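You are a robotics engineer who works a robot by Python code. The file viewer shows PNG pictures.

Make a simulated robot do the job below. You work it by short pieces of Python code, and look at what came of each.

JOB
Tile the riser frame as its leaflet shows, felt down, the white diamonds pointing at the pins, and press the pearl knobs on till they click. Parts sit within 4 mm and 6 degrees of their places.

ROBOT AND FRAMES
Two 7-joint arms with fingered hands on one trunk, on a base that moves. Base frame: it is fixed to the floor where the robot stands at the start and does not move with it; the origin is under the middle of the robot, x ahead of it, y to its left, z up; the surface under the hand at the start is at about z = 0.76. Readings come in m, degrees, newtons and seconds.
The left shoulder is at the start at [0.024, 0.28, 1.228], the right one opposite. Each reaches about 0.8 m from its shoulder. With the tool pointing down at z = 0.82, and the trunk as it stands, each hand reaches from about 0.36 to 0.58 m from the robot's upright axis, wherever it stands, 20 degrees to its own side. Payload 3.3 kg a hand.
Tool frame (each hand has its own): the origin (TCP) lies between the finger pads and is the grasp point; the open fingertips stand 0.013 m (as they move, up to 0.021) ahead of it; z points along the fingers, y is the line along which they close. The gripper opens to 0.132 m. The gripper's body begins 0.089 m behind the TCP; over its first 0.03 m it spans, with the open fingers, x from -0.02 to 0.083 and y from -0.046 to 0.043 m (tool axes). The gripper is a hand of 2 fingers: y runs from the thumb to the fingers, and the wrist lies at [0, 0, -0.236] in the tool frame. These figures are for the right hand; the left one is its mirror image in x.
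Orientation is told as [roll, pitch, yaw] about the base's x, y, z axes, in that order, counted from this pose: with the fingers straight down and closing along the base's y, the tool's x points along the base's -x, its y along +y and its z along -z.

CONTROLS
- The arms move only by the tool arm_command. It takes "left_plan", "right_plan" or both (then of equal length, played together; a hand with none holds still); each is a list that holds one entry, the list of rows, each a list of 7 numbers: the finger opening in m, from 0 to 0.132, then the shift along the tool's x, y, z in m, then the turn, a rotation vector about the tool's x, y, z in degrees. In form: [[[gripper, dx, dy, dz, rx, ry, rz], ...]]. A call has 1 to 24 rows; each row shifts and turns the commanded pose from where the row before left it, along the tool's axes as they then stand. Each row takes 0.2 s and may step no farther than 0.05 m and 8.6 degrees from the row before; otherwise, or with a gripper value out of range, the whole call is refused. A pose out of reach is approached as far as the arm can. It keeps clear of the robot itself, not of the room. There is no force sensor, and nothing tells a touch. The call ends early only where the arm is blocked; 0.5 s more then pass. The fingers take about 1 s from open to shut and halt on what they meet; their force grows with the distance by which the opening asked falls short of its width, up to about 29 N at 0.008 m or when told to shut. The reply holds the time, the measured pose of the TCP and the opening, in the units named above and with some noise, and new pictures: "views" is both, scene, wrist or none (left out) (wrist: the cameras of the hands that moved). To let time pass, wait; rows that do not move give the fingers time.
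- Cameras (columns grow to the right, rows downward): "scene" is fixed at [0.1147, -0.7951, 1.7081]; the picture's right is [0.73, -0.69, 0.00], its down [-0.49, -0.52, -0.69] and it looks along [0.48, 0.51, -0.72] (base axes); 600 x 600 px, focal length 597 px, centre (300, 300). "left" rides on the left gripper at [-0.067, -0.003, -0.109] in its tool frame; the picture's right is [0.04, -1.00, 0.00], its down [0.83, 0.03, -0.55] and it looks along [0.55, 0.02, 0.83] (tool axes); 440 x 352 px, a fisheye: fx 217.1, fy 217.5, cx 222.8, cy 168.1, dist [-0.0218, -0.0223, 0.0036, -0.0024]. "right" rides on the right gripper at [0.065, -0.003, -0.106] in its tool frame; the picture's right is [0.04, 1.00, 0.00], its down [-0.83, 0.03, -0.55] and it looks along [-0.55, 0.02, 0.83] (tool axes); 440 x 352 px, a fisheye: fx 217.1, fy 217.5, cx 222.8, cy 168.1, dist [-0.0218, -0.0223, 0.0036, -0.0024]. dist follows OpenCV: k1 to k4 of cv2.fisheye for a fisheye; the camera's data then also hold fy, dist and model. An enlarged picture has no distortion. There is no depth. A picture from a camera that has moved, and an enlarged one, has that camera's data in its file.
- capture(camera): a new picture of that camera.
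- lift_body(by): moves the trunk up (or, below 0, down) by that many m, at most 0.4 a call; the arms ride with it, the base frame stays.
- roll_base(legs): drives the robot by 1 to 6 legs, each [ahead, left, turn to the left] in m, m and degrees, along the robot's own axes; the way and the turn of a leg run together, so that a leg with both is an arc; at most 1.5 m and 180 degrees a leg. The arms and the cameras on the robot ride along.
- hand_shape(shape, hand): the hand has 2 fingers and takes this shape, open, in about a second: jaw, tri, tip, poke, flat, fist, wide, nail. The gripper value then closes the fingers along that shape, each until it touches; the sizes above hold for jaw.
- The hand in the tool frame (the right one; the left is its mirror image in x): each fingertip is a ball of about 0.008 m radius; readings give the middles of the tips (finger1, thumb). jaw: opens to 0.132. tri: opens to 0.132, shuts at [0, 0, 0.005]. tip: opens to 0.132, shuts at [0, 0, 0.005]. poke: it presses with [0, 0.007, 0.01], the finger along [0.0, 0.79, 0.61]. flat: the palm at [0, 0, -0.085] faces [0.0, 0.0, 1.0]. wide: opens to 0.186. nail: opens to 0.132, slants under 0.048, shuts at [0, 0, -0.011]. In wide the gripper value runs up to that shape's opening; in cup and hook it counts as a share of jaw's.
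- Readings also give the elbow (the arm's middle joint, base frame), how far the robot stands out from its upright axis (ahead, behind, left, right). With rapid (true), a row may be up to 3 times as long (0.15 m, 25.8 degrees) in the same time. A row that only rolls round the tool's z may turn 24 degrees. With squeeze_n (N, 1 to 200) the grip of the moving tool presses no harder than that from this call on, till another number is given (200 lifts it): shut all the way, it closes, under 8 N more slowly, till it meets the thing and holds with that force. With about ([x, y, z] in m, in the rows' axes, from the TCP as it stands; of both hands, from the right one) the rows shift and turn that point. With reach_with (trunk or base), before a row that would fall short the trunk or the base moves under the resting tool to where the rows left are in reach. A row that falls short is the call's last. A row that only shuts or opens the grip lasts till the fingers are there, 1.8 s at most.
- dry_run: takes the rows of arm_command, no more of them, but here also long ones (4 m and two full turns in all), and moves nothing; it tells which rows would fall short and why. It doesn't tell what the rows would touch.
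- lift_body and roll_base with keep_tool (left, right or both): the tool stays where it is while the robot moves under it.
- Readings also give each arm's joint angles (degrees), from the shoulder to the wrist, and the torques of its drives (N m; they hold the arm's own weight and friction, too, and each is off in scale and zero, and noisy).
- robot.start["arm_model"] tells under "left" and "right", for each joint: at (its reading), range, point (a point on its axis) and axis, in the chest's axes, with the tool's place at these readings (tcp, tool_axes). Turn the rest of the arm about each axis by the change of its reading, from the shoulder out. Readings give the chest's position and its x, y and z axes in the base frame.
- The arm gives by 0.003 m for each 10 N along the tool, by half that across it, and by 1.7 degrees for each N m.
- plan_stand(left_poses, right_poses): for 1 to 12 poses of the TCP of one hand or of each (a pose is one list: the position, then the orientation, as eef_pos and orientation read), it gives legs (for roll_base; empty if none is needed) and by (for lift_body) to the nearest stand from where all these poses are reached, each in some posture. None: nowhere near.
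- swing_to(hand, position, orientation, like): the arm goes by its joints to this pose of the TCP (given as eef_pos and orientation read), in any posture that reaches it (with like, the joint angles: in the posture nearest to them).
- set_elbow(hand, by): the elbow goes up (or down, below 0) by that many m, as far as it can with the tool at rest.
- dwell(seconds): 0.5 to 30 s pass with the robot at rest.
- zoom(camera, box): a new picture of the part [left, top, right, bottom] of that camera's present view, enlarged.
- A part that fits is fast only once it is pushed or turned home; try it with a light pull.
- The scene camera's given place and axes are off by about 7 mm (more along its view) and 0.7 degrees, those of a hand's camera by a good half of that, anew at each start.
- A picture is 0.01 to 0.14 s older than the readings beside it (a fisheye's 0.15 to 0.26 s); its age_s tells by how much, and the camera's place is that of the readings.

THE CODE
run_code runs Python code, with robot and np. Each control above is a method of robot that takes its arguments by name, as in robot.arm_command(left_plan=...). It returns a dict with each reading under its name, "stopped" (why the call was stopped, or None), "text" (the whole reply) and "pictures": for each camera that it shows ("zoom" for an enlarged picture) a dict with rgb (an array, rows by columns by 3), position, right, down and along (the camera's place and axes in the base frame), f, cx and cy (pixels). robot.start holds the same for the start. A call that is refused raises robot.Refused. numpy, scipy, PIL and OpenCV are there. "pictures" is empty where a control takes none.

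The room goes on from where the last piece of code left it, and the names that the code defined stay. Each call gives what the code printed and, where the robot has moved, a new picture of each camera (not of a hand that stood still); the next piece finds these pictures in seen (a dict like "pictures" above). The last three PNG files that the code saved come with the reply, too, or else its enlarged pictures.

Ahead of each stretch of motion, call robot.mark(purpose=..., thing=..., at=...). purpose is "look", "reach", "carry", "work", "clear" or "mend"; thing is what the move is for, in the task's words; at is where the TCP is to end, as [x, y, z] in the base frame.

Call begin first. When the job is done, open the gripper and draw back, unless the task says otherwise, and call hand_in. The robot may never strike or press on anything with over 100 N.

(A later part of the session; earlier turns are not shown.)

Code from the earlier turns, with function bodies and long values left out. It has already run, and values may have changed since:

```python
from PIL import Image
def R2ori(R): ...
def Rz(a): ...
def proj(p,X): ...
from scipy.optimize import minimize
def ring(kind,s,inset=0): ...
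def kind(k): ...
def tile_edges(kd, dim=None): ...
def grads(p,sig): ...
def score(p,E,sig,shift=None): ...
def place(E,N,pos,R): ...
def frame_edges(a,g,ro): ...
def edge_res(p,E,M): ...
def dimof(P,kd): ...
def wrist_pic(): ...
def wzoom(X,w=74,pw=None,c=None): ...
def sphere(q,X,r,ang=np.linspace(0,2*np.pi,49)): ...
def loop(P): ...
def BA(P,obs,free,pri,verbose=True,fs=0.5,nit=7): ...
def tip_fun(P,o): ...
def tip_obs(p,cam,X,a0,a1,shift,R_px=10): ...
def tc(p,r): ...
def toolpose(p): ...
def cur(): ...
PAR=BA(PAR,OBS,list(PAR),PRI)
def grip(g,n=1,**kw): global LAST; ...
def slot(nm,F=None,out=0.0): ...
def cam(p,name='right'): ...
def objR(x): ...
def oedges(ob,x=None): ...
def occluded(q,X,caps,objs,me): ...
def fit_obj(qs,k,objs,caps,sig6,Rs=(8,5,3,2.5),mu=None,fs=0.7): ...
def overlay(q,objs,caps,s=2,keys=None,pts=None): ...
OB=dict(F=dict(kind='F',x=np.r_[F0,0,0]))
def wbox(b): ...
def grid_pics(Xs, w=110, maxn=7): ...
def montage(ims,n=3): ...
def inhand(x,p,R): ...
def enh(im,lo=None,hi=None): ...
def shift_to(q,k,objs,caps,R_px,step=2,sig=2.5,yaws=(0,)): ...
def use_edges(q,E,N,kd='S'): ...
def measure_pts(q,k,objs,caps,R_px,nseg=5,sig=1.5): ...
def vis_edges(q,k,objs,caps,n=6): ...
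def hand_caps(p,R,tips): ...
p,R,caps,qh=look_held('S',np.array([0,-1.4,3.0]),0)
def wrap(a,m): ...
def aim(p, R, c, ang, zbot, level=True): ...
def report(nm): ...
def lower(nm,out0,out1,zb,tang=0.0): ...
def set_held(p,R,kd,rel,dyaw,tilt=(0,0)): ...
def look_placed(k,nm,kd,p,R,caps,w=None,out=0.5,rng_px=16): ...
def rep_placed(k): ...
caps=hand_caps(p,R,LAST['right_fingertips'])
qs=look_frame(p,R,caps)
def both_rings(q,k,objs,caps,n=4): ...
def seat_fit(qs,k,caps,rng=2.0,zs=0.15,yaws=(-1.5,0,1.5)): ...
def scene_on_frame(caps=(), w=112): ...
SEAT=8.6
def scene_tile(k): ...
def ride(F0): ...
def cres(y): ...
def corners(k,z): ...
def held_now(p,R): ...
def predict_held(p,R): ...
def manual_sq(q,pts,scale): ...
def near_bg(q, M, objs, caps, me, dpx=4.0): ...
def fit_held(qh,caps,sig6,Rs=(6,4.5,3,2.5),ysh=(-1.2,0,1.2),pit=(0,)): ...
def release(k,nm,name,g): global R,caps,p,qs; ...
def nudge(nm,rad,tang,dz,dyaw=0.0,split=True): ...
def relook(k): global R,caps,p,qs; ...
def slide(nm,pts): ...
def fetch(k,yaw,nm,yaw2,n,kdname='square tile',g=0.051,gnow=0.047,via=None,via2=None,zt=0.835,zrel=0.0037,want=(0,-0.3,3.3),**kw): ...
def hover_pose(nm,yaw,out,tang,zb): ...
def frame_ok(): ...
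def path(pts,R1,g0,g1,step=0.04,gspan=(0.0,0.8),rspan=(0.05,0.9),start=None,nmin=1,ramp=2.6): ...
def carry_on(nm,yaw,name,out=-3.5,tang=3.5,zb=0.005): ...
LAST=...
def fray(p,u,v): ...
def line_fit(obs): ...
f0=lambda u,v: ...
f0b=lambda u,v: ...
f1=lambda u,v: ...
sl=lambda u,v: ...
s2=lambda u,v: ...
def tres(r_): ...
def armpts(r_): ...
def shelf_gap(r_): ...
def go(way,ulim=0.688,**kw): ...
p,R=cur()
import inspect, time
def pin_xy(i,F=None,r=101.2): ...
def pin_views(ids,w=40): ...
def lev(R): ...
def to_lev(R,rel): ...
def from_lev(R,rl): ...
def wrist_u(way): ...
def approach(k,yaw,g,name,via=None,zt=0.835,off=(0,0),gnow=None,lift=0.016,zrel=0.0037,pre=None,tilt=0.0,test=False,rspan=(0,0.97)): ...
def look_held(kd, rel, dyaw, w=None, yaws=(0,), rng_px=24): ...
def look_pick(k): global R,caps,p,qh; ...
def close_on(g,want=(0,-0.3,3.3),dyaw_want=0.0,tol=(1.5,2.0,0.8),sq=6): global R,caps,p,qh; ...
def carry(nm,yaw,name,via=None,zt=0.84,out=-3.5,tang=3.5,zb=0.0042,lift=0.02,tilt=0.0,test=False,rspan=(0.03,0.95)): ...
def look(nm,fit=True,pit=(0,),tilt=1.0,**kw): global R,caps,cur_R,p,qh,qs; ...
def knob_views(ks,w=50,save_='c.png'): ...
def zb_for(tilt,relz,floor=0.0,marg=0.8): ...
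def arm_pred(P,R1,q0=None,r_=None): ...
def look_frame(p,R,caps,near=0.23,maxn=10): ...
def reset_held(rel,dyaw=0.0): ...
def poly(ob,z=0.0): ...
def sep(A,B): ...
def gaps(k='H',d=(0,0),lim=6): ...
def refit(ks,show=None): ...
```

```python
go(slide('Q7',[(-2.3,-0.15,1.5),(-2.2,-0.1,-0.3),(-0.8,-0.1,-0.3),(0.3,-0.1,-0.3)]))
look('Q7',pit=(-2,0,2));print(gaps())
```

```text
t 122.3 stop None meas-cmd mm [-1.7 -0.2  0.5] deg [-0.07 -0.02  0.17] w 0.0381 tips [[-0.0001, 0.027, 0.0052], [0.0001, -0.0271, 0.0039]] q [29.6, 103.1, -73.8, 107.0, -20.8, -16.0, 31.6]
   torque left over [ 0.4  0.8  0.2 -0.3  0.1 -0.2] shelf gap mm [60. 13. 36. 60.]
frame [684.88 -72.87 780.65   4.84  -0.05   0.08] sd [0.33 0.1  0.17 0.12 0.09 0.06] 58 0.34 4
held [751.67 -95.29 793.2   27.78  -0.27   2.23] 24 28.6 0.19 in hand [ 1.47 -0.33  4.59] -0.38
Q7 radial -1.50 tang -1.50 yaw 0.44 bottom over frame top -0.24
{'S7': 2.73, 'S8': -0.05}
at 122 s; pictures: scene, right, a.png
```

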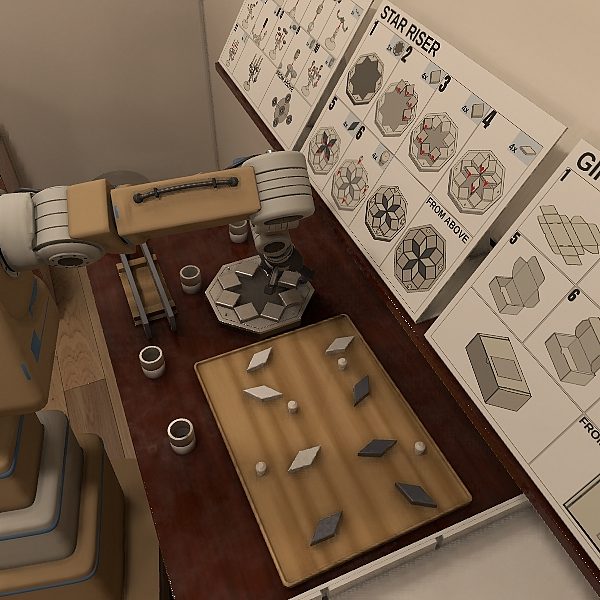

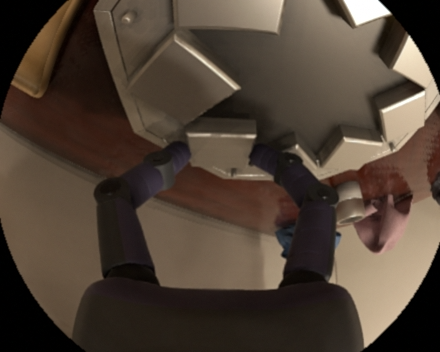

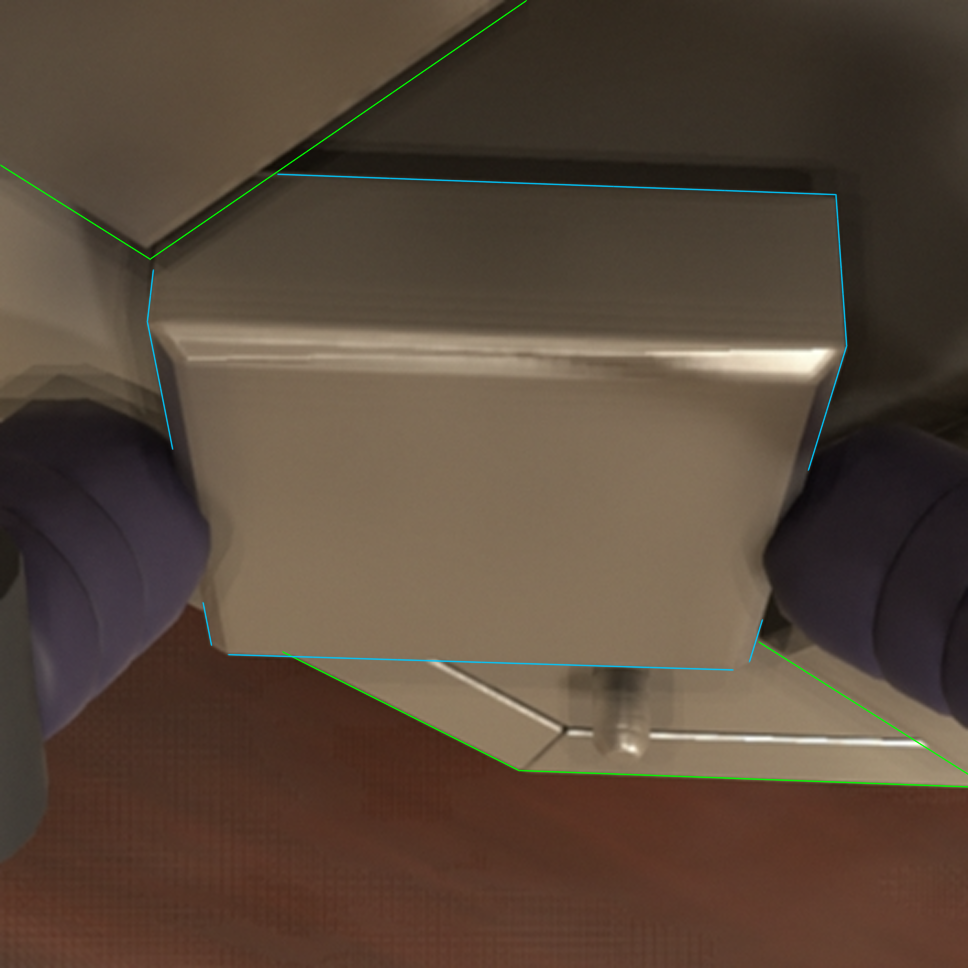

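```python
def sheet(ims,nc=3):
    ims=list(ims);z=np.zeros_like(ims[0])
    while len(ims)%nc: ims.append(z)
    return np.vstack([np.hstack(ims[i:i+nc]) for i in range(0,len(ims),nc)])
qq=[wbox(b) for b in ([90,0,180,90],[160,0,250,90],[240,0,330,90],[110,70,200,160],[200,120,290,210],[280,100,370,190],[330,50,420,140])]
OB['F']['x'][4:]=0;F0=OB['F']['x'].copy()
fit_obj(qq,'F',OB,caps,[3,3,1.5,1,.1,.1],Rs=(10,6,4,2.5));ride(F0);f=OB['F'];print(f['x'].round(2),f['sd'].round(2),f['n'],f['med']);report('Q7')
E=oedges(OB['F'])[0]
for q,M in zip(qq,OB['F']['M']):
    if len(M):
        r=edge_res(q,E,M);print({int(e):(int((M[:,0]==e).sum()),round(float(r[M[:,0]==e].mean()),2)) for e in np.unique(M[:,0])})
Image.fromarray(sheet([overlay(q,OB,caps,1.1) for q in qq[:6]])).save('b.png')
```

```text
[684.94 -72.87 780.68   4.76  -0.03   0.12] [0.35 0.09 0.14 0.11 0.09 0.06] 56 0.3717583328929379
Q7 radial -1.54 tang -1.42 yaw 0.52 bottom over frame top -0.26
{18: (9, 1.05), 20: (11, 0.01)}
{18: (9, -0.06)}
{18: (3, -0.27), 20: (5, 0.66), 23: (2, -0.68)}
{2: (6, -0.2), 23: (2, -0.57)}
{5: (3, 0.19)}
{8: (6, 0.24)}
at 122 s; pictures: b.png
```

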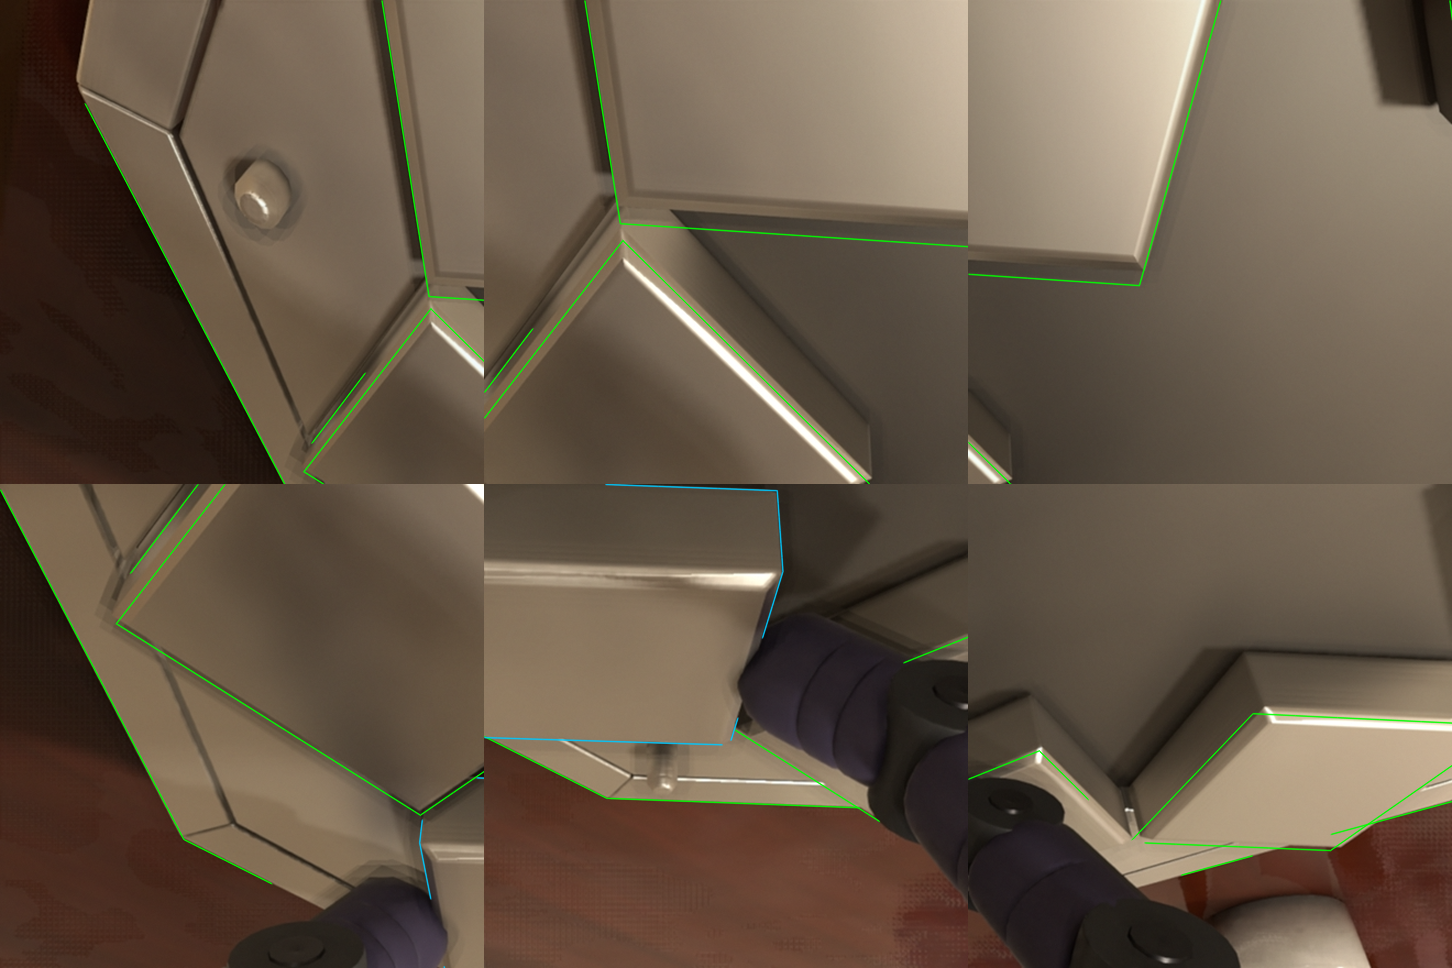

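```python
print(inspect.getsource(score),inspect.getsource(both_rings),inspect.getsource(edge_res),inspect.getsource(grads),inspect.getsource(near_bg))
print(dimof(PAR,'S'),dimof(PAR,'W'),dimof(PAR,'D'),kind('W1'),kind('D1'))
```

```text
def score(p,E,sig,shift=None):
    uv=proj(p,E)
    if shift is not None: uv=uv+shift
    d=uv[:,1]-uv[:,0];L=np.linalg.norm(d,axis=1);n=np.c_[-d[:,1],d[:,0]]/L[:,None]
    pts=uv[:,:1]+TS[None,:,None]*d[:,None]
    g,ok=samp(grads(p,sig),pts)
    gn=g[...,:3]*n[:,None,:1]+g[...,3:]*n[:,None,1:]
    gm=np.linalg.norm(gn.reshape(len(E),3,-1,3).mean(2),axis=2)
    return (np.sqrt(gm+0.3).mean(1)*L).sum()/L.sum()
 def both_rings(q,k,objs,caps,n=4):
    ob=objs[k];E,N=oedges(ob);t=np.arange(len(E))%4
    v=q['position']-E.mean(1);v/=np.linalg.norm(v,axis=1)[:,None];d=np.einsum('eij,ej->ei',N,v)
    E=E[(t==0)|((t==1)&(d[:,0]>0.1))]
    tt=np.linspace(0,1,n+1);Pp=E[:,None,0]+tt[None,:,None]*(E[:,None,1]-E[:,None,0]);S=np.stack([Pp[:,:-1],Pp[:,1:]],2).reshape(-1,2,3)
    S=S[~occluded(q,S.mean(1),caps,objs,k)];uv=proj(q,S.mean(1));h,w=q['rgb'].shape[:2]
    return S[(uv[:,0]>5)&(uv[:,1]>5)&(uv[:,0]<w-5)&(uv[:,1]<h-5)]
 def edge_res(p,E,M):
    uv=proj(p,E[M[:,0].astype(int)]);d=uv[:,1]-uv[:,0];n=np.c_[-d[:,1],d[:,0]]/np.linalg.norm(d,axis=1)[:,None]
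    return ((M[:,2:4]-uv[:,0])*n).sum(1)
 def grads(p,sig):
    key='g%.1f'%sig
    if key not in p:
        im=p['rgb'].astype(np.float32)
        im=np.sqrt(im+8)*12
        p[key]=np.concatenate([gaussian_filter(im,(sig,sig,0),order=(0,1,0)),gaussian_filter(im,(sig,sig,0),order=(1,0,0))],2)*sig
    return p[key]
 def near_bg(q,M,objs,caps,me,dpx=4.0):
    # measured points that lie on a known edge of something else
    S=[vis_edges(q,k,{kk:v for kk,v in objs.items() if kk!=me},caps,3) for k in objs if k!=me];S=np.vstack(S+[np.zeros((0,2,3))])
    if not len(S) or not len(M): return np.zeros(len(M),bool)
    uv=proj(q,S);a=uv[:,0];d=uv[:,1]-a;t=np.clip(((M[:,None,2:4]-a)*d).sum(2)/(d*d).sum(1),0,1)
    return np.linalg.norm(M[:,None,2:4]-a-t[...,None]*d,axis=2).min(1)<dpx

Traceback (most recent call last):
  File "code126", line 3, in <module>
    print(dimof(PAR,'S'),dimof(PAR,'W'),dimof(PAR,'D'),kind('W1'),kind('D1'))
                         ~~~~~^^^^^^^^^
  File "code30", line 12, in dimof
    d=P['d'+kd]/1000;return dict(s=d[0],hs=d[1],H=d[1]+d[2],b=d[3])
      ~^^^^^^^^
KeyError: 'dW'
at 122 s; pictures: none, as the robot has not moved
```

```python
def oedges(ob,x=None):
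    x=ob['x'] if x is None else x;R=objR(x)
    if ob['kind']=='F':
        E,lab=frame_edges(*(PAR['Fd']/1000));E=E[lab=='rim'];return E@R.T+x[:3]/1000,None
    return place(*tile_edges(ob['kind'],dimof(PAR,ob['kind'])),x[:3]/1000,R)
for k,r in dict(S1=(0.35,0.1,-0.1),S3=(0.8,-0.4,0),S2=(0.7,-0.15,-0.2),S6=(0.45,0.15,0.15),S4=(0.5,0.3,-0.3),S7=(0.3,0.45,0.05),S8=(0.2,-0.2,0.15)).items():
    OB[k]['rel3']=np.array(r,float);OB[k]['sd3']=np.array([0.35,0.35,0.4])
SEAT=8.7
def tile_x(k,F=None,r=None):
    F=OB['F']['x'] if F is None else F;ob=OB[k];r=ob['rel3'] if r is None else r
    c,ang=slot(ob['slot'],np.zeros(4));loc=np.r_[c*1000+(Rz(ang)@[r[0],r[1],0])[:2],SEAT+ob.get('dz',0)]
    ya=ang-(45 if ob['kind']=='S' else 0)+r[2];t=Rz(-ya)@[F[4],F[5],0]
    return np.r_[F[:3]+objR(F)@loc,F[3]+ya,t[:2]]
def placed(): return [k for k in OB if 'rel3' in OB[k]]
def ride(F0=None):
    for k in placed(): OB[k]['x']=tile_x(k)
def in_pic(q,S):
    if not len(S): return S
    S=S[((S-q['position'])@q['along']).min(1)>0.02];uv=proj(q,S);h,w=q['rgb'].shape[:2]
    return S[((uv[...,0]>4)&(uv[...,1]>4)&(uv[...,0]<w-4)&(uv[...,1]<h-4)).all(1)]
def asm_pics(p,caps,near=0.2,maxn=10,w=90):
    pw=cam(wrist_pic());X=np.vstack([vis_edges(pw,k,OB,caps,12 if k=='F' else 5).mean(1) for k in ['F']+placed()]);X=X[np.linalg.norm(X[:,:2]-p[:2],axis=1)<near]
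    return grid_pics(X,w=w,maxn=maxn)
def asm_fit(qs,caps,rng=3.0,upd=False,verbose=True,free=None):
    F=OB['F'];x0=F['x'].copy();x0[4:]=0;F['x']=x0.copy();ride();ks=placed();c=x0[:3]/1000
    SS=[(q,in_pic(q,np.vstack([vis_edges(q,'F',OB,caps,10)]+[both_rings(q,k,OB,caps) for k in ks if k not in (free or {})]))) for q in qs];SS=[(q,S) for q,S in SS if len(S)>1]
    def sc(d,sg):
        Rr=Rz(d[3]);return sum(score(q,(S-c)@Rr.T+c+np.array(d[:3])/1000,sg)*len(S) for q,S in SS)
    g=np.arange(-rng,rng+.01,0.5);b=sorted([(sc((a,b_,z,0),2.5),a,b_,z,0) for a in g for b_ in g for z in (-1.5,-0.75,0,0.75,1.5)],reverse=True)[:4]
    r=min((minimize(lambda d:-sc(d,1.5),np.array(t[1:]),method='Nelder-Mead',options=dict(initial_simplex=np.array(t[1:])+np.r_[np.zeros((1,4)),np.diag([.3,.3,.4,.2])],xatol=.02,fatol=1e-2)) for t in b),key=lambda r:r.fun)
    F['x']=x0+np.r_[r.x,0,0];ride()
    mu=np.concatenate([np.r_[F['x']]]+[OB[k]['rel3'] for k in ks]);sg=np.concatenate([[2,2,1.5,1,.15,.15]]+[(free or {}).get(k,OB[k]['sd3']) for k in ks]);z=mu.copy();keep={k:OB[k]['rel3'].copy() for k in ks}
    for R_px in (5,3.5,3):
        Ms={k:[measure_pts(q,k,OB,caps,R_px) for q in qs] for k in ['F']+ks}
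        def res(z,only=None):
            out=[]
            for i,k in enumerate(['F']+ks):
                n=sum(len(M) for M in Ms[k])
                if not n: continue
                if only is not None and k!=only: out.append(np.full(n,np.nan));continue
                E=oedges(OB[k],z[:6] if k=='F' else tile_x(k,z[:6],z[3+3*i:6+3*i]))[0]
                out+=[edge_res(q,E,M)*(0.6 if k=='F' else 0.5) for q,M in zip(qs,Ms[k]) if len(M)]
            return np.concatenate(out)
        for it in range(4):
            r0=res(z);J=np.nan_to_num(np.array([(res(z+np.eye(len(z))[j]*1e-3,None if j<6 else ks[(j-6)//3])-r0)/1e-3 for j in range(len(z))]).T)
            w=1/(1+(r0/(1.0 if it<1 else 0.45))**2);H=J.T@(J*w[:,None])+np.diag(1/sg**2);z=z-np.linalg.solve(H,J.T@(w*r0)+(z-mu)/sg**2)
        F['x']=z[:6].copy()
        for i,k in enumerate(ks): OB[k]['rel3']=z[6+3*i:9+3*i].copy()
        ride()
    sd=np.sqrt(np.diag(np.linalg.inv(H)));F['sd']=sd[:6];F['n']=len(r0);F['med']=float(np.median(abs(r0)))*2
    if verbose:
        print('frame',F['x'].round(2),'sd',sd[:6].round(2),F['n'],round(F['med'],2),len(qs))
        print('  ',' '.join('%s%s'%(k,OB[k]['rel3'].round(2)) for i,k in enumerate(ks) if sum(len(M) for M in Ms[k])>8))
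    for i,k in enumerate(ks):
        OB[k]['now3']=OB[k]['rel3'].copy();OB[k]['rel3']=OB[k]['rel3'] if (free and k in free) else keep[k]+(OB[k]['rel3']-keep[k])*(0.3 if upd else 0)
def look_frame(p,R,caps,upd=True,free=None,**kw):
    ride();qs=asm_pics(p,caps,**kw);asm_fit(qs,caps,upd=upd,free=free);return qs
def look(nm,fit=True,pit=(0,),tilt=1.0,sheet_='b.png',**kw):
    global p,R,caps,qh,qs,cur_R
    h=OB['H'];p,R=cur();cur_R=R;caps=hand_caps(p,R,LAST['right_fingertips']);predict_held(p,R)
    qh=cam(wzoom(h['x'][:3]/1000-[0,0,0.003],96 if h['kind']=='S' else 135))
    qs=look_frame(p,R,caps,**kw)
    if fit:
        sc_=fit_held(qh,caps,[1,1,0.8,1.5,tilt,tilt],pit=pit);held_now(p,R)
        h['rel']=to_lev(R,h['T'][0]);print('held',h['x'].round(2),h['n'],round(sc_,1),round(h['med'],2),'in hand',h['rel'].round(2),round(h['x'][3]-R2ori(R)[2],2))
    report(nm);print('gaps',gaps())
    Image.fromarray(overlay(qh,OB,caps,2.2)).save('a.png')
    if sheet_: Image.fromarray(sheet([overlay(q,OB,caps,1.0) for q in qs[:6]])).save(sheet_)
t0=time.time();look('Q7',pit=(-2,0,2));print(time.time()-t0)
```

```text
frame [683.5  -73.4  780.88   4.76  -0.04  -0.17] sd [0.14 0.11 0.07 0.09 0.05 0.05] 327 0.21 10
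   S1[ 0.17  0.15 -0.12] S3[ 0.75 -0.21  0.01] S2[ 0.8  -0.05 -0.26] S6[0.42 0.14 0.12] S4[ 0.2   0.24 -0.31] S7[0.28 0.37 0.06] S8[ 0.17 -0.3   0.12]
held [751.65 -95.3  793.19  27.83  -0.13   2.35] 25 29.9 0.21 in hand [ 1.49 -0.33  4.61] -0.33
Q7 radial -0.39 tang -0.49 yaw 0.57 bottom over frame top -0.48
gaps {'S7': 2.07, 'S8': 1.01}
32.655681133270264
at 122 s; pictures: a.png, b.png
```

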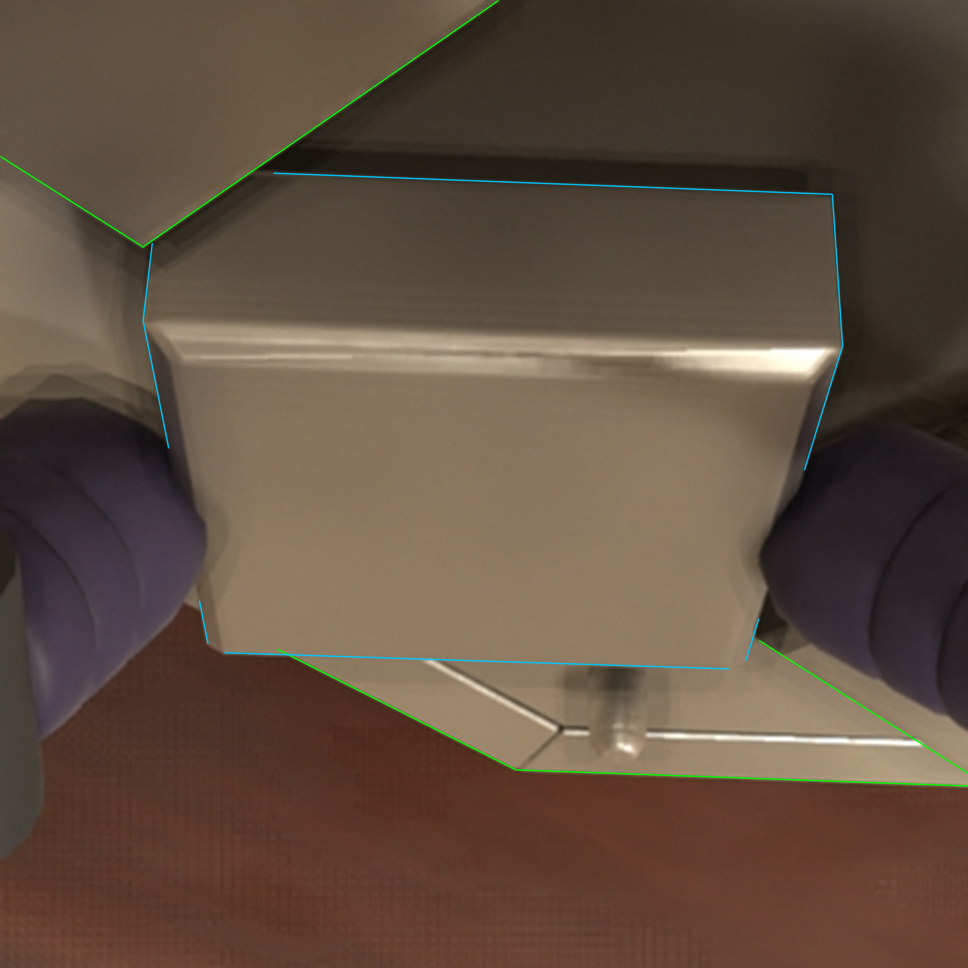

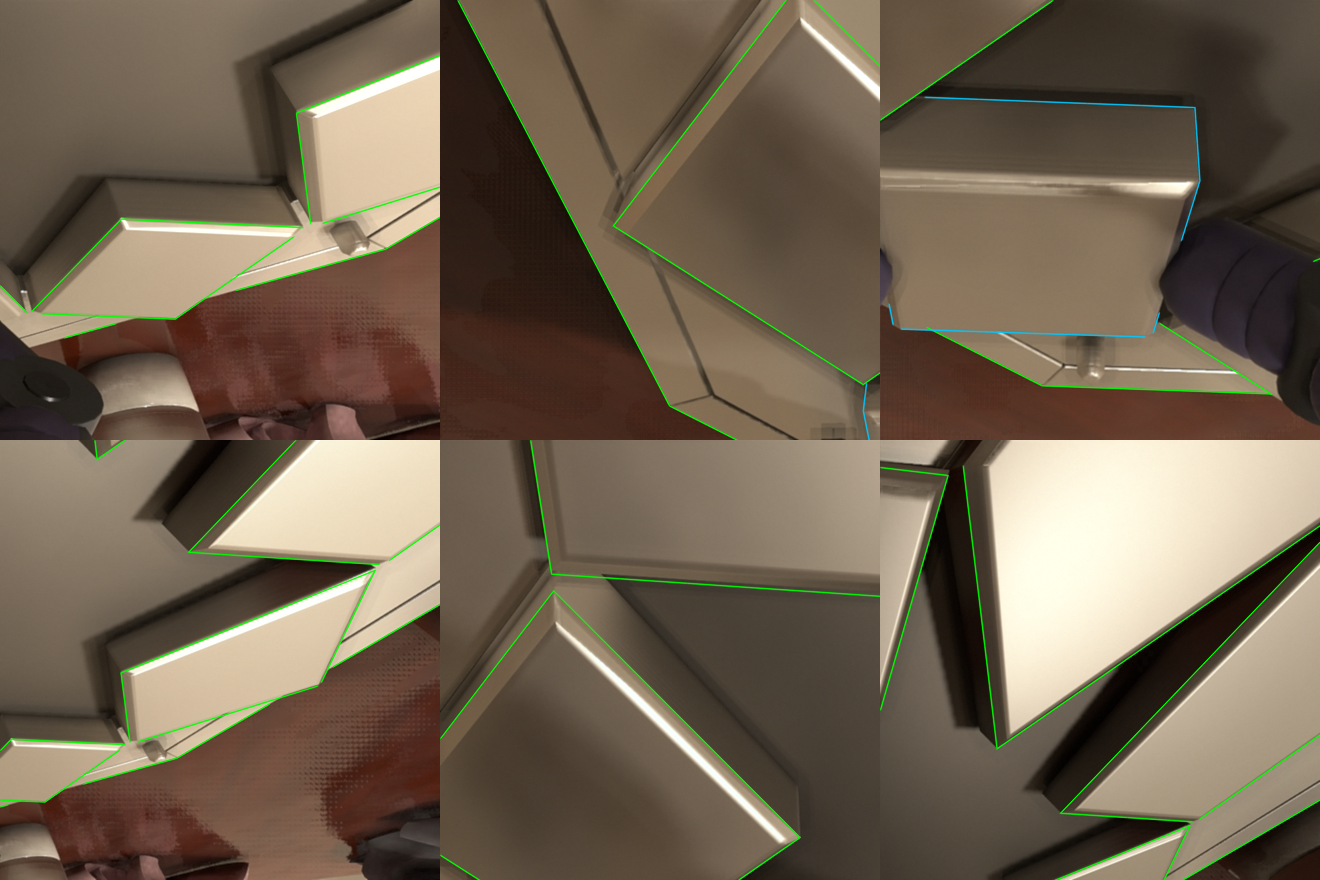

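```python
def check_tile(k,show='a.png',rng=2.0):
    global p,R,caps,qs
    p,R=cur();caps=hand_caps(p,R,LAST['right_fingertips']);ob=OB[k];r3=ob.pop('rel3',None)
    qs=look_frame(p,R,caps)
    ob['x']=tile_x(k,r=np.zeros(3) if r3 is None else r3)
    q=cam(wzoom(ob['x'][:3]/1000,96 if ob['kind']=='S' else 135));seat_fit([q],k,caps,rng=rng);rep_placed(k);print('gaps',gaps(k))
    c,ang=slot(ob['slot'],OB['F']['x']);e=Rz(ang).T@np.r_[ob['x'][:2]-c*1000,0]
    ob['rel3']=np.r_[e[:2],wrap(ob['x'][3]+(45 if ob['kind']=='S' else 0)-ang,90 if ob['kind']=='S' else 180)];ob['sd3']=np.array([0.35,0.35,0.4])
    Image.fromarray(overlay(q,OB,caps,2.2)).save(show)
def release(k,nm,name,g,r0=(0.3,0,0)):
    p,R=cur();robot.mark(purpose='clear',thing=name,at=[float(p[0]),float(p[1]),float(p[2]+0.02)])
    grip(g);kd=OB['H']['kind'];del OB['H']
    OB[k]=dict(kind=kd,slot=nm,skip=[2,3],ek='D',rel3=np.array(r0,float));OB[k]['x']=tile_x(k);check_tile(k)
release('S5','Q7','square tile 8',0.046)
frame_ok()
```

```text
grip t 123.4 None w 0.0445 [[0.0, 0.0298, 0.0056], [0.0001, -0.0317, 0.0053]]
frame [683.28 -73.31 780.93   4.75  -0.04  -0.16] sd [0.13 0.11 0.07 0.09 0.05 0.05] 371 0.2 10
   S1[ 0.12  0.2  -0.12] S3[ 0.69 -0.11  0.01] S2[ 1.02 -0.21 -0.18] S6[0.37 0.1  0.17] S4[ 0.19  0.2  -0.31] S7[0.31 0.33 0.08] S8[ 0.18 -0.21  0.14]
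S5 Q7 radial -0.13 tang -0.39 yaw -0.17 top over frame 8.98 tilt -0.0 0.0 37 0.29
gaps {'S7': 1.95, 'S8': 0.93}
frame in scene moved [ 0.11  0.13 -0.    0.05]
at 123 s; pictures: scene, right, a.png
```

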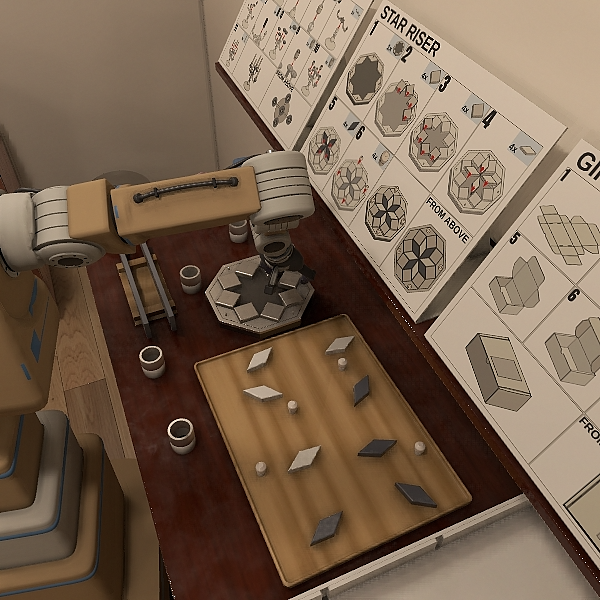

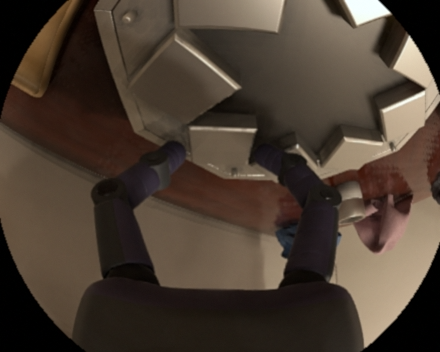

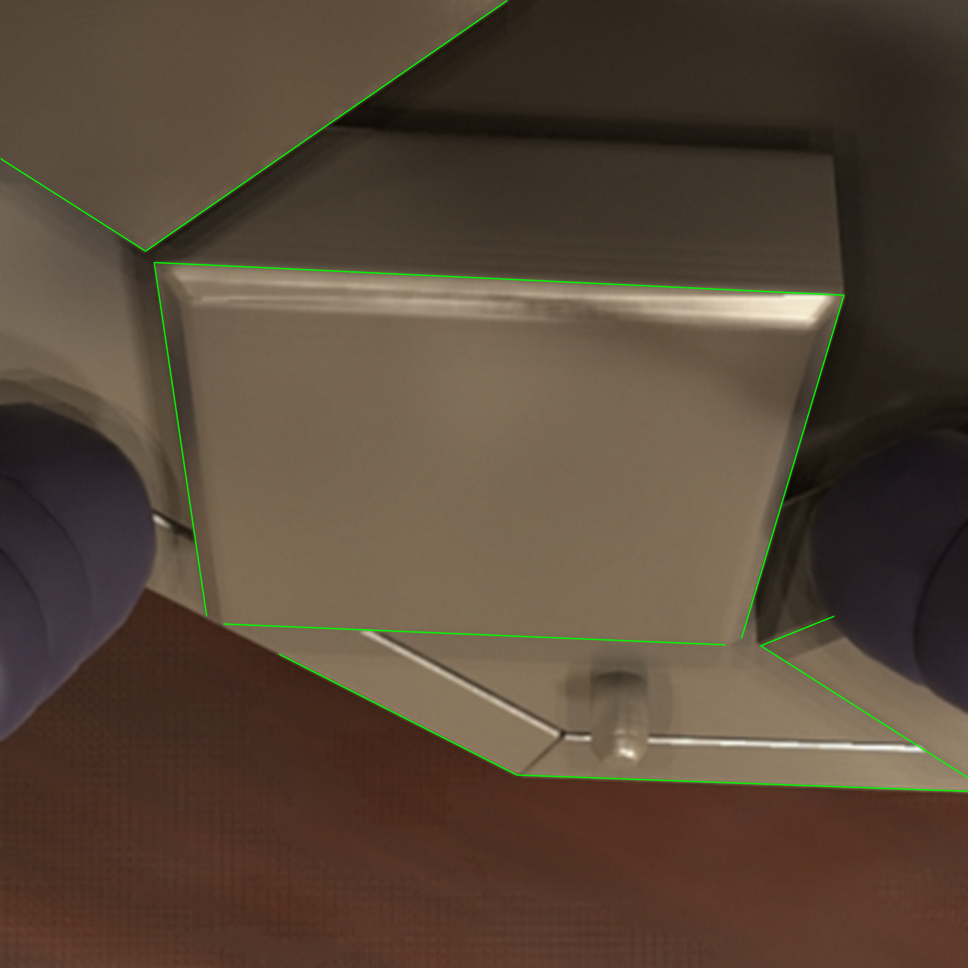

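```python
print(kind('W4'),dimof(PAR,'D'),PAR['W4'])
ok=scene_tile('W4');print(ok)
way=approach('W4',20.6,0.040,'white diamond 1',gnow=0.046,off=(0,0.5),tilt=0,test=True,zrel=0.0033,lift=0.018)
if ok and wrist_u(way).max()<0.672:
    if approach('W4',20.6,0.040,'white diamond 1',gnow=0.046,off=(0,0.5),tilt=0,zrel=0.0033,lift=0.018):
        look_pick('W4')
```

```text
D {'s': np.float64(0.04075), 'hs': np.float64(0.011300000000000001), 'H': np.float64(0.0128), 'b': np.float64(0.0015)} [ 482.6708 -430.1108   -2.1565]
scene W4 shift [-0.09 -0.01 -0.01] 62 0.18
True
19 [0.668 0.668 0.667 0.663 0.655 0.647 0.639 0.631 0.623 0.616 0.608 0.601 0.599 0.598 0.598 0.598 0.598 0.598 0.598] every row is in reach
right fingertips at the last pose, as now bent (base frame): [[0.471, -0.402, 0.777], [0.493, -0.459, 0.778]]
t 127.3 stop None meas-cmd mm [-0.7  0.1 -0.1] deg [ 0.18 -0.22  0.17] w 0.0405 tips [[0.0003, 0.028, 0.0054], [-0.0006, -0.0284, 0.005]] q [48.1, 128.1, -144.9, 104.3, 1.9, 10.9, 6.7]
   torque left over [-0.2  0.2 -0.3 -0.1 -0.  -0.1] shelf gap mm [113.  92. 119. 147.]
held [ 480.82 -431.15  778.98   -2.23    0.44   -0.35] sd [0.14 0.08 0.31 0.15 0.36 0.42] 53 0.2 in hand [ 0.78 -0.37  3.73] -22.99
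at 127 s; pictures: scene, right, a.png
```

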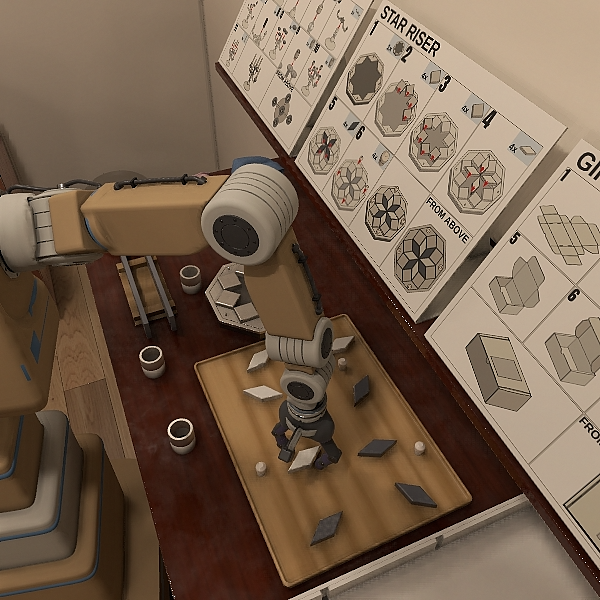

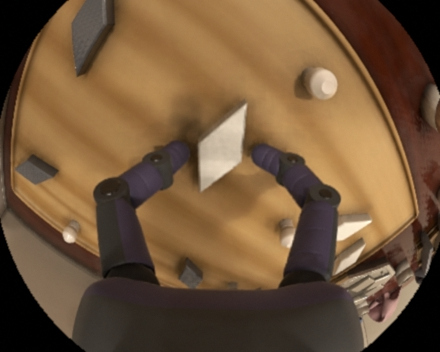

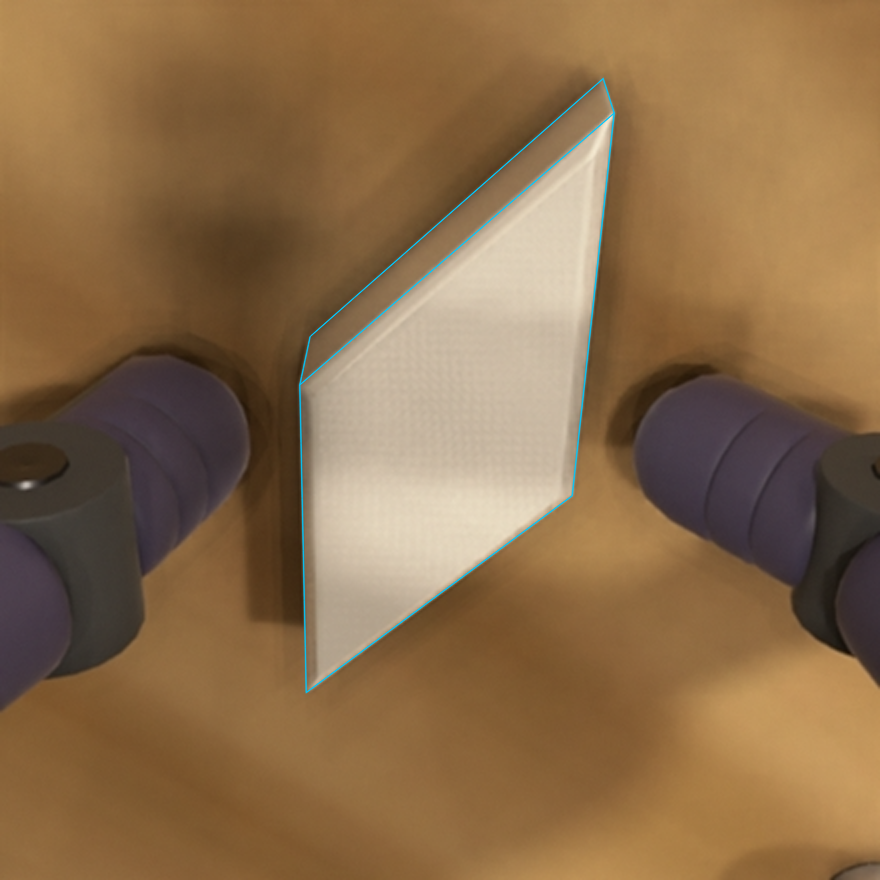

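```python
knob_views(['K3','K4'])
close_on(0.040,want=(0.3,-0.4,3.5),dyaw_want=-22.5,tol=(1.2,2.0,0.8))
print(frame_ok())
way=carry('R4',27.2,'white diamond 1 to the riser frame',out=-1.0,tang=0.0,tilt=0,zb=0.0135,test=True)
```

```text
grip t 128.7 None w 0.0257 [[-0.0004, 0.0206, 0.0042], [0.0005, -0.0197, 0.0043]]
held [ 481.05 -430.37  778.93   -2.16    0.5    -0.32] sd [0.15 0.09 0.36 0.15 0.36 0.43] 46 0.26 in hand [0.44 0.21 3.8 ] -22.94
frame in scene moved [0.12 0.05 0.   0.02]
True
17 [0.598 0.598 0.599 0.601 0.606 0.61  0.614 0.618 0.623 0.627 0.631 0.634 0.636 0.636 0.636 0.636 0.636] every row is in reach
right fingertips at the last pose, as now bent (base frame): [[0.639, -0.058, 0.806], [0.657, -0.094, 0.806]]
at 129 s; pictures: scene, right, c.png, b.png
```

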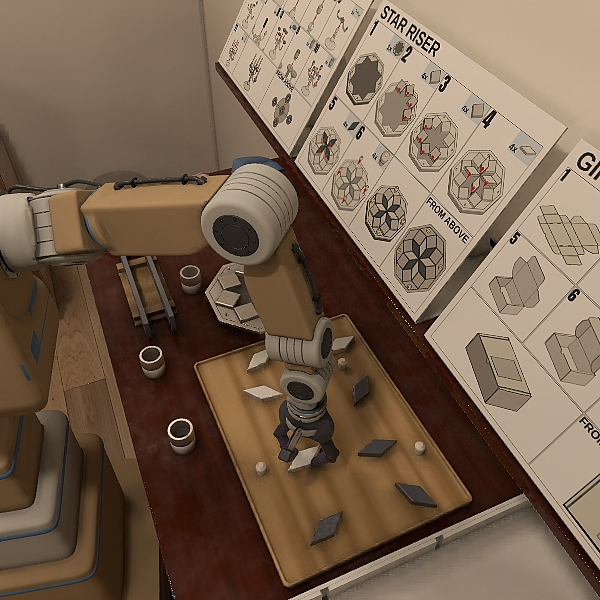

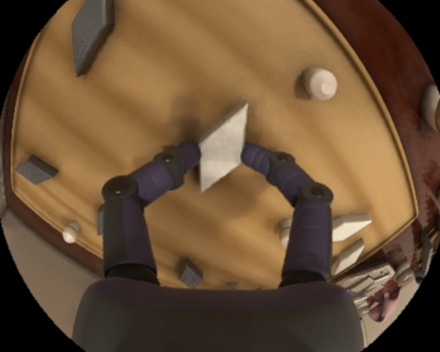

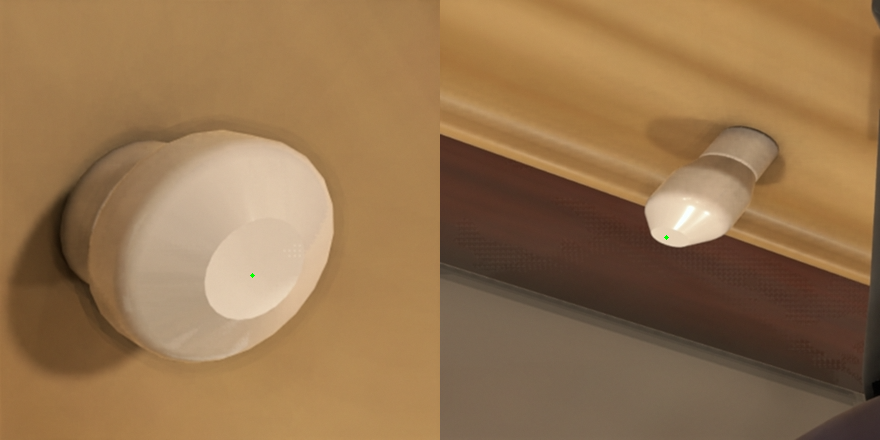

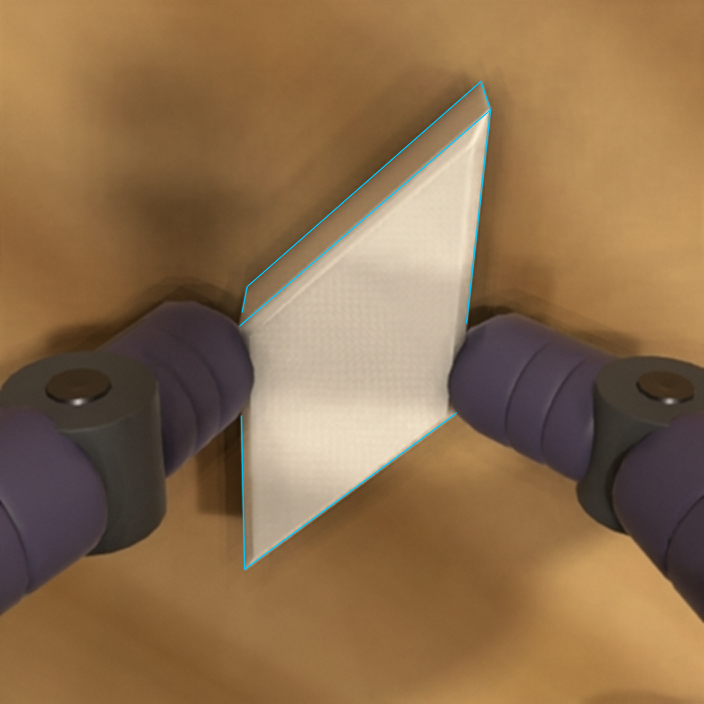

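```python
if carry('R4',27.5,'white diamond 1 to the riser frame',out=-0.5,tang=0.0,tilt=0,zb=0.0130):
    look('R4',pit=(-2,0,2))
```

```text
t 132.2 stop None meas-cmd mm [-1.1  1.8 -0.1] deg [-0.01 -0.17 -0.21] w 0.0251 tips [[-0.0004, 0.0206, 0.0042], [0.0005, -0.0197, 0.0043]] q [3.2, 93.6, -22.7, 109.7, -68.7, -3.8, 48.3]
   torque left over [ 0.7  0.9  0.2  0.1  0.  -0.1] shelf gap mm [68. 42. 53. 45.]
frame [682.77 -72.55 781.48   4.59  -0.09  -0.16] sd [0.05 0.06 0.07 0.06 0.06 0.07] 480 0.31 10
   S1[ 0.48 -0.13 -0.03] S3[ 0.98 -0.4   0.08] S2[ 0.97 -0.37 -0.19] S6[0.67 0.39 0.17] S4[-0.06 -0.02 -0.36] S7[0.14 0.37 0.11] S8[ 0.11 -0.21  0.13] S5[-0.21 -0.05 -0.22]
held [645.2  -74.25 805.93   4.55   0.15  -0.23] 45 58.4 0.21 in hand [0.3  0.51 4.23] -22.74
R4 radial -1.23 tang -1.34 yaw -0.04 bottom over frame top 11.65
gaps {'S1': 0.54, 'S3': 2.96}
at 132 s; pictures: scene, right, a.png, b.png
```

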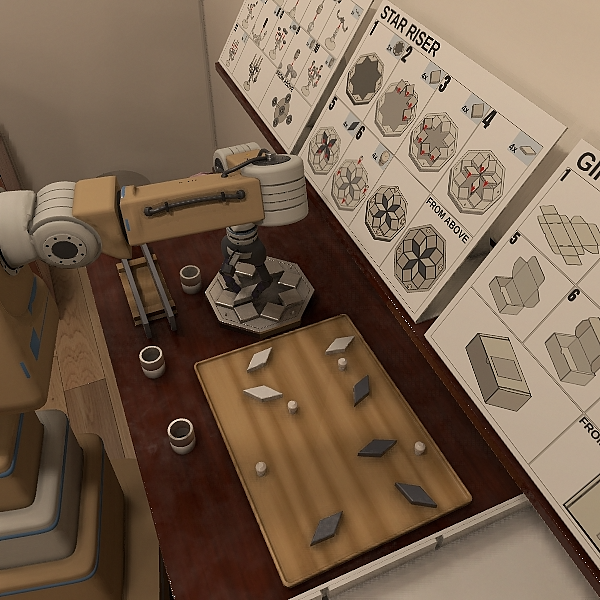

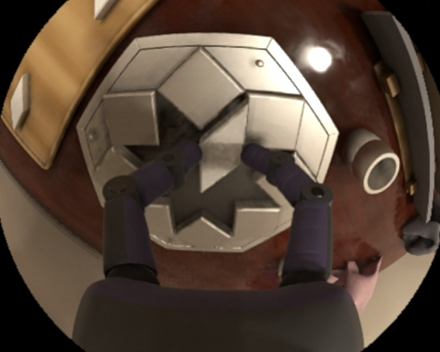

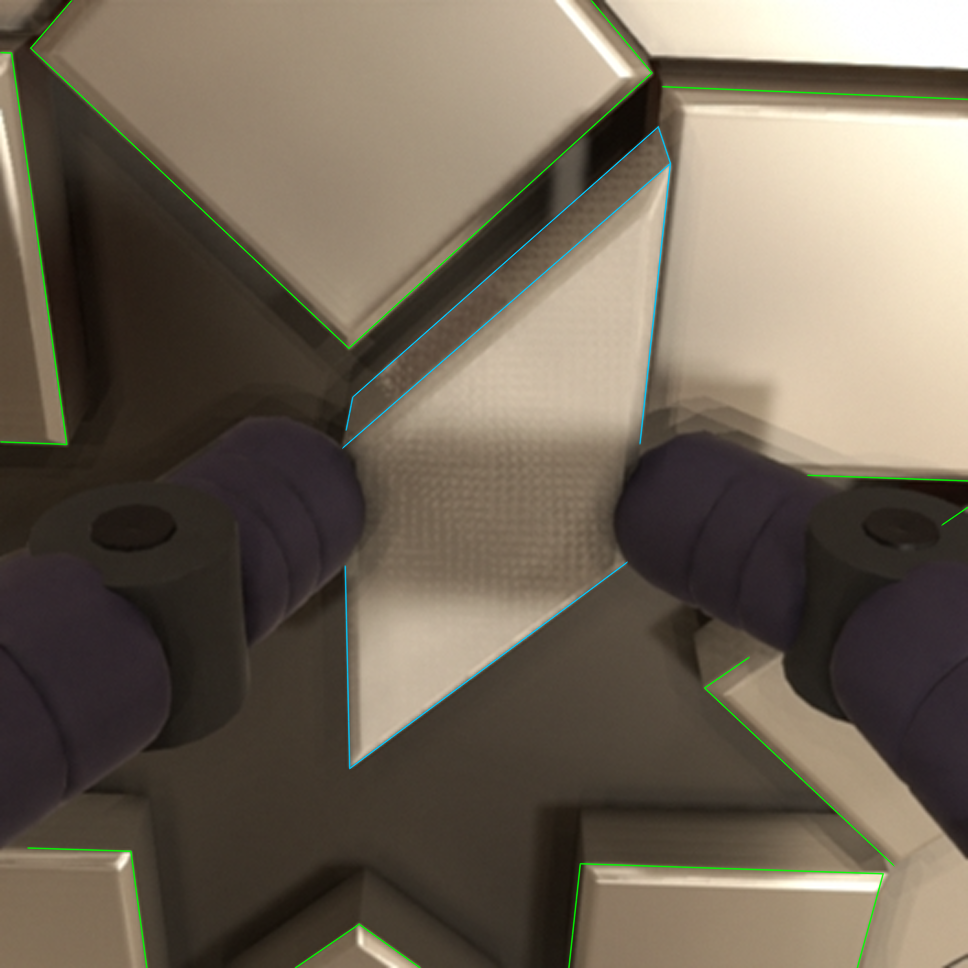

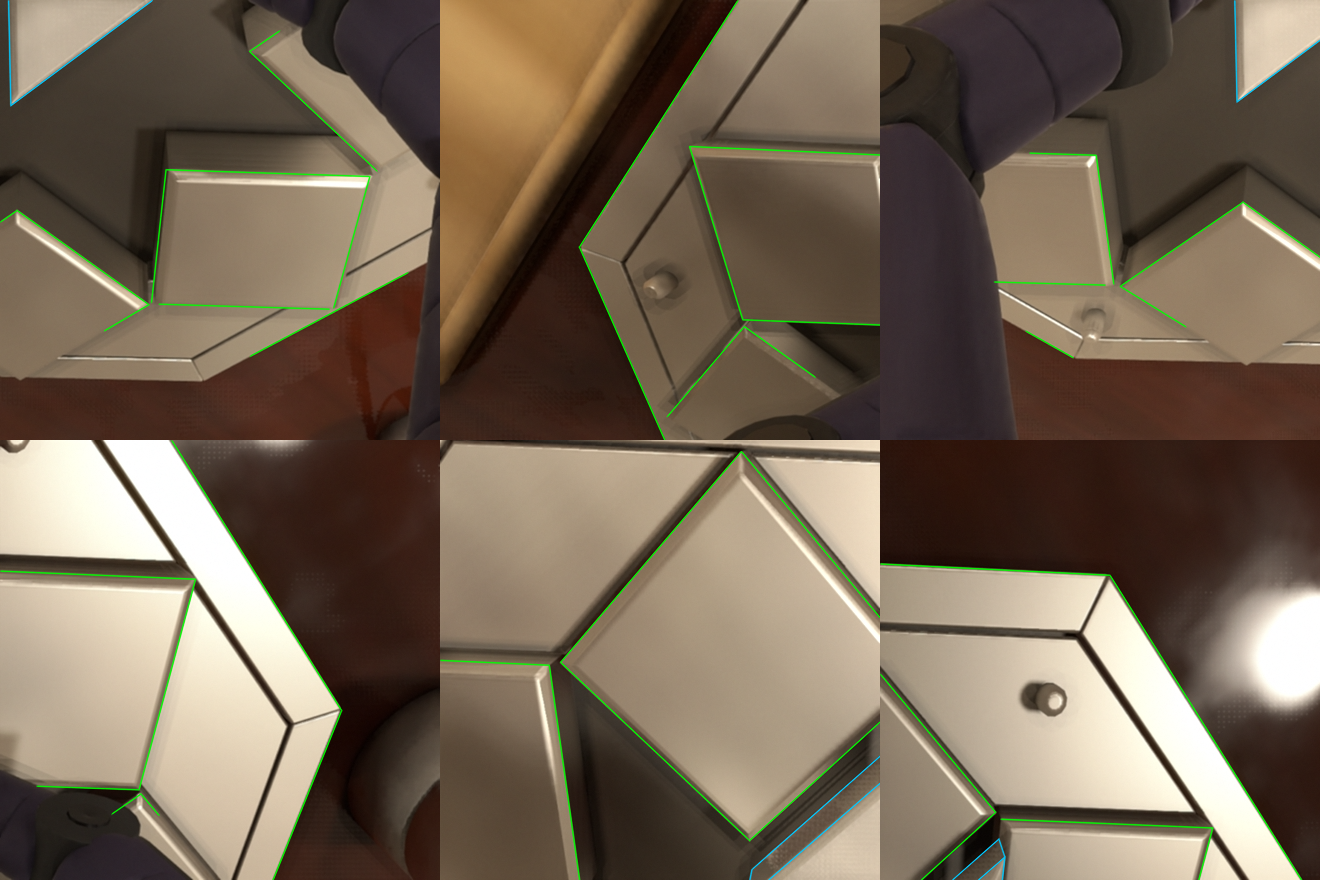

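```python
zb=zb_for(0,4.2,floor=8.7,marg=0.3);print(zb)
robot.mark(purpose='carry',thing='white diamond 1 into its slot',at=[float(p[0]-0.002),float(p[1]-0.001),float(p[2]-0.005)])
go(slide('R4',[(0.3,0,11.4),(0.5,0,10.0),(0.6,0,8.2),(0.6,0,zb)]))
look('R4',pit=(-2,0,2),sheet_=None)
```

```text
6.400000000000002
t 133.5 stop None meas-cmd mm [ 0.3 -0.3 -0.2] deg [ 0.08 -0.18 -0.28] w 0.0251 tips [[-0.0004, 0.0206, 0.0042], [0.0005, -0.0197, 0.0043]] q [2.6, 93.8, -23.9, 109.7, -67.0, -4.3, 48.1]
   torque left over [ 0.1  0.8  0.2  0.1  0.  -0.1] shelf gap mm [70. 41. 53. 45.]
frame [683.4  -73.71 781.05   4.55  -0.05  -0.11] sd [0.05 0.06 0.09 0.07 0.07 0.08] 404 0.35 10
   S1[ 0.5  -0.24 -0.05] S3[ 1.06 -0.53 -0.04] S2[ 0.96 -0.38 -0.25] S6[0.63 0.42 0.14] S4[ 0.12  0.07 -0.34] S7[0.13 0.3  0.06] S8[-0.03 -0.12  0.11] S5[-0.19 -0.07 -0.23]
held [644.38 -77.15 800.54   4.42   0.5   -0.1 ] 37 42.1 0.13 in hand [0.32 0.47 4.3 ] -22.82
R4 radial 0.38 tang 0.22 yaw -0.12 bottom over frame top 6.69
gaps {'S1': 1.41, 'S3': 0.9}
at 134 s; pictures: scene, right, a.png
```

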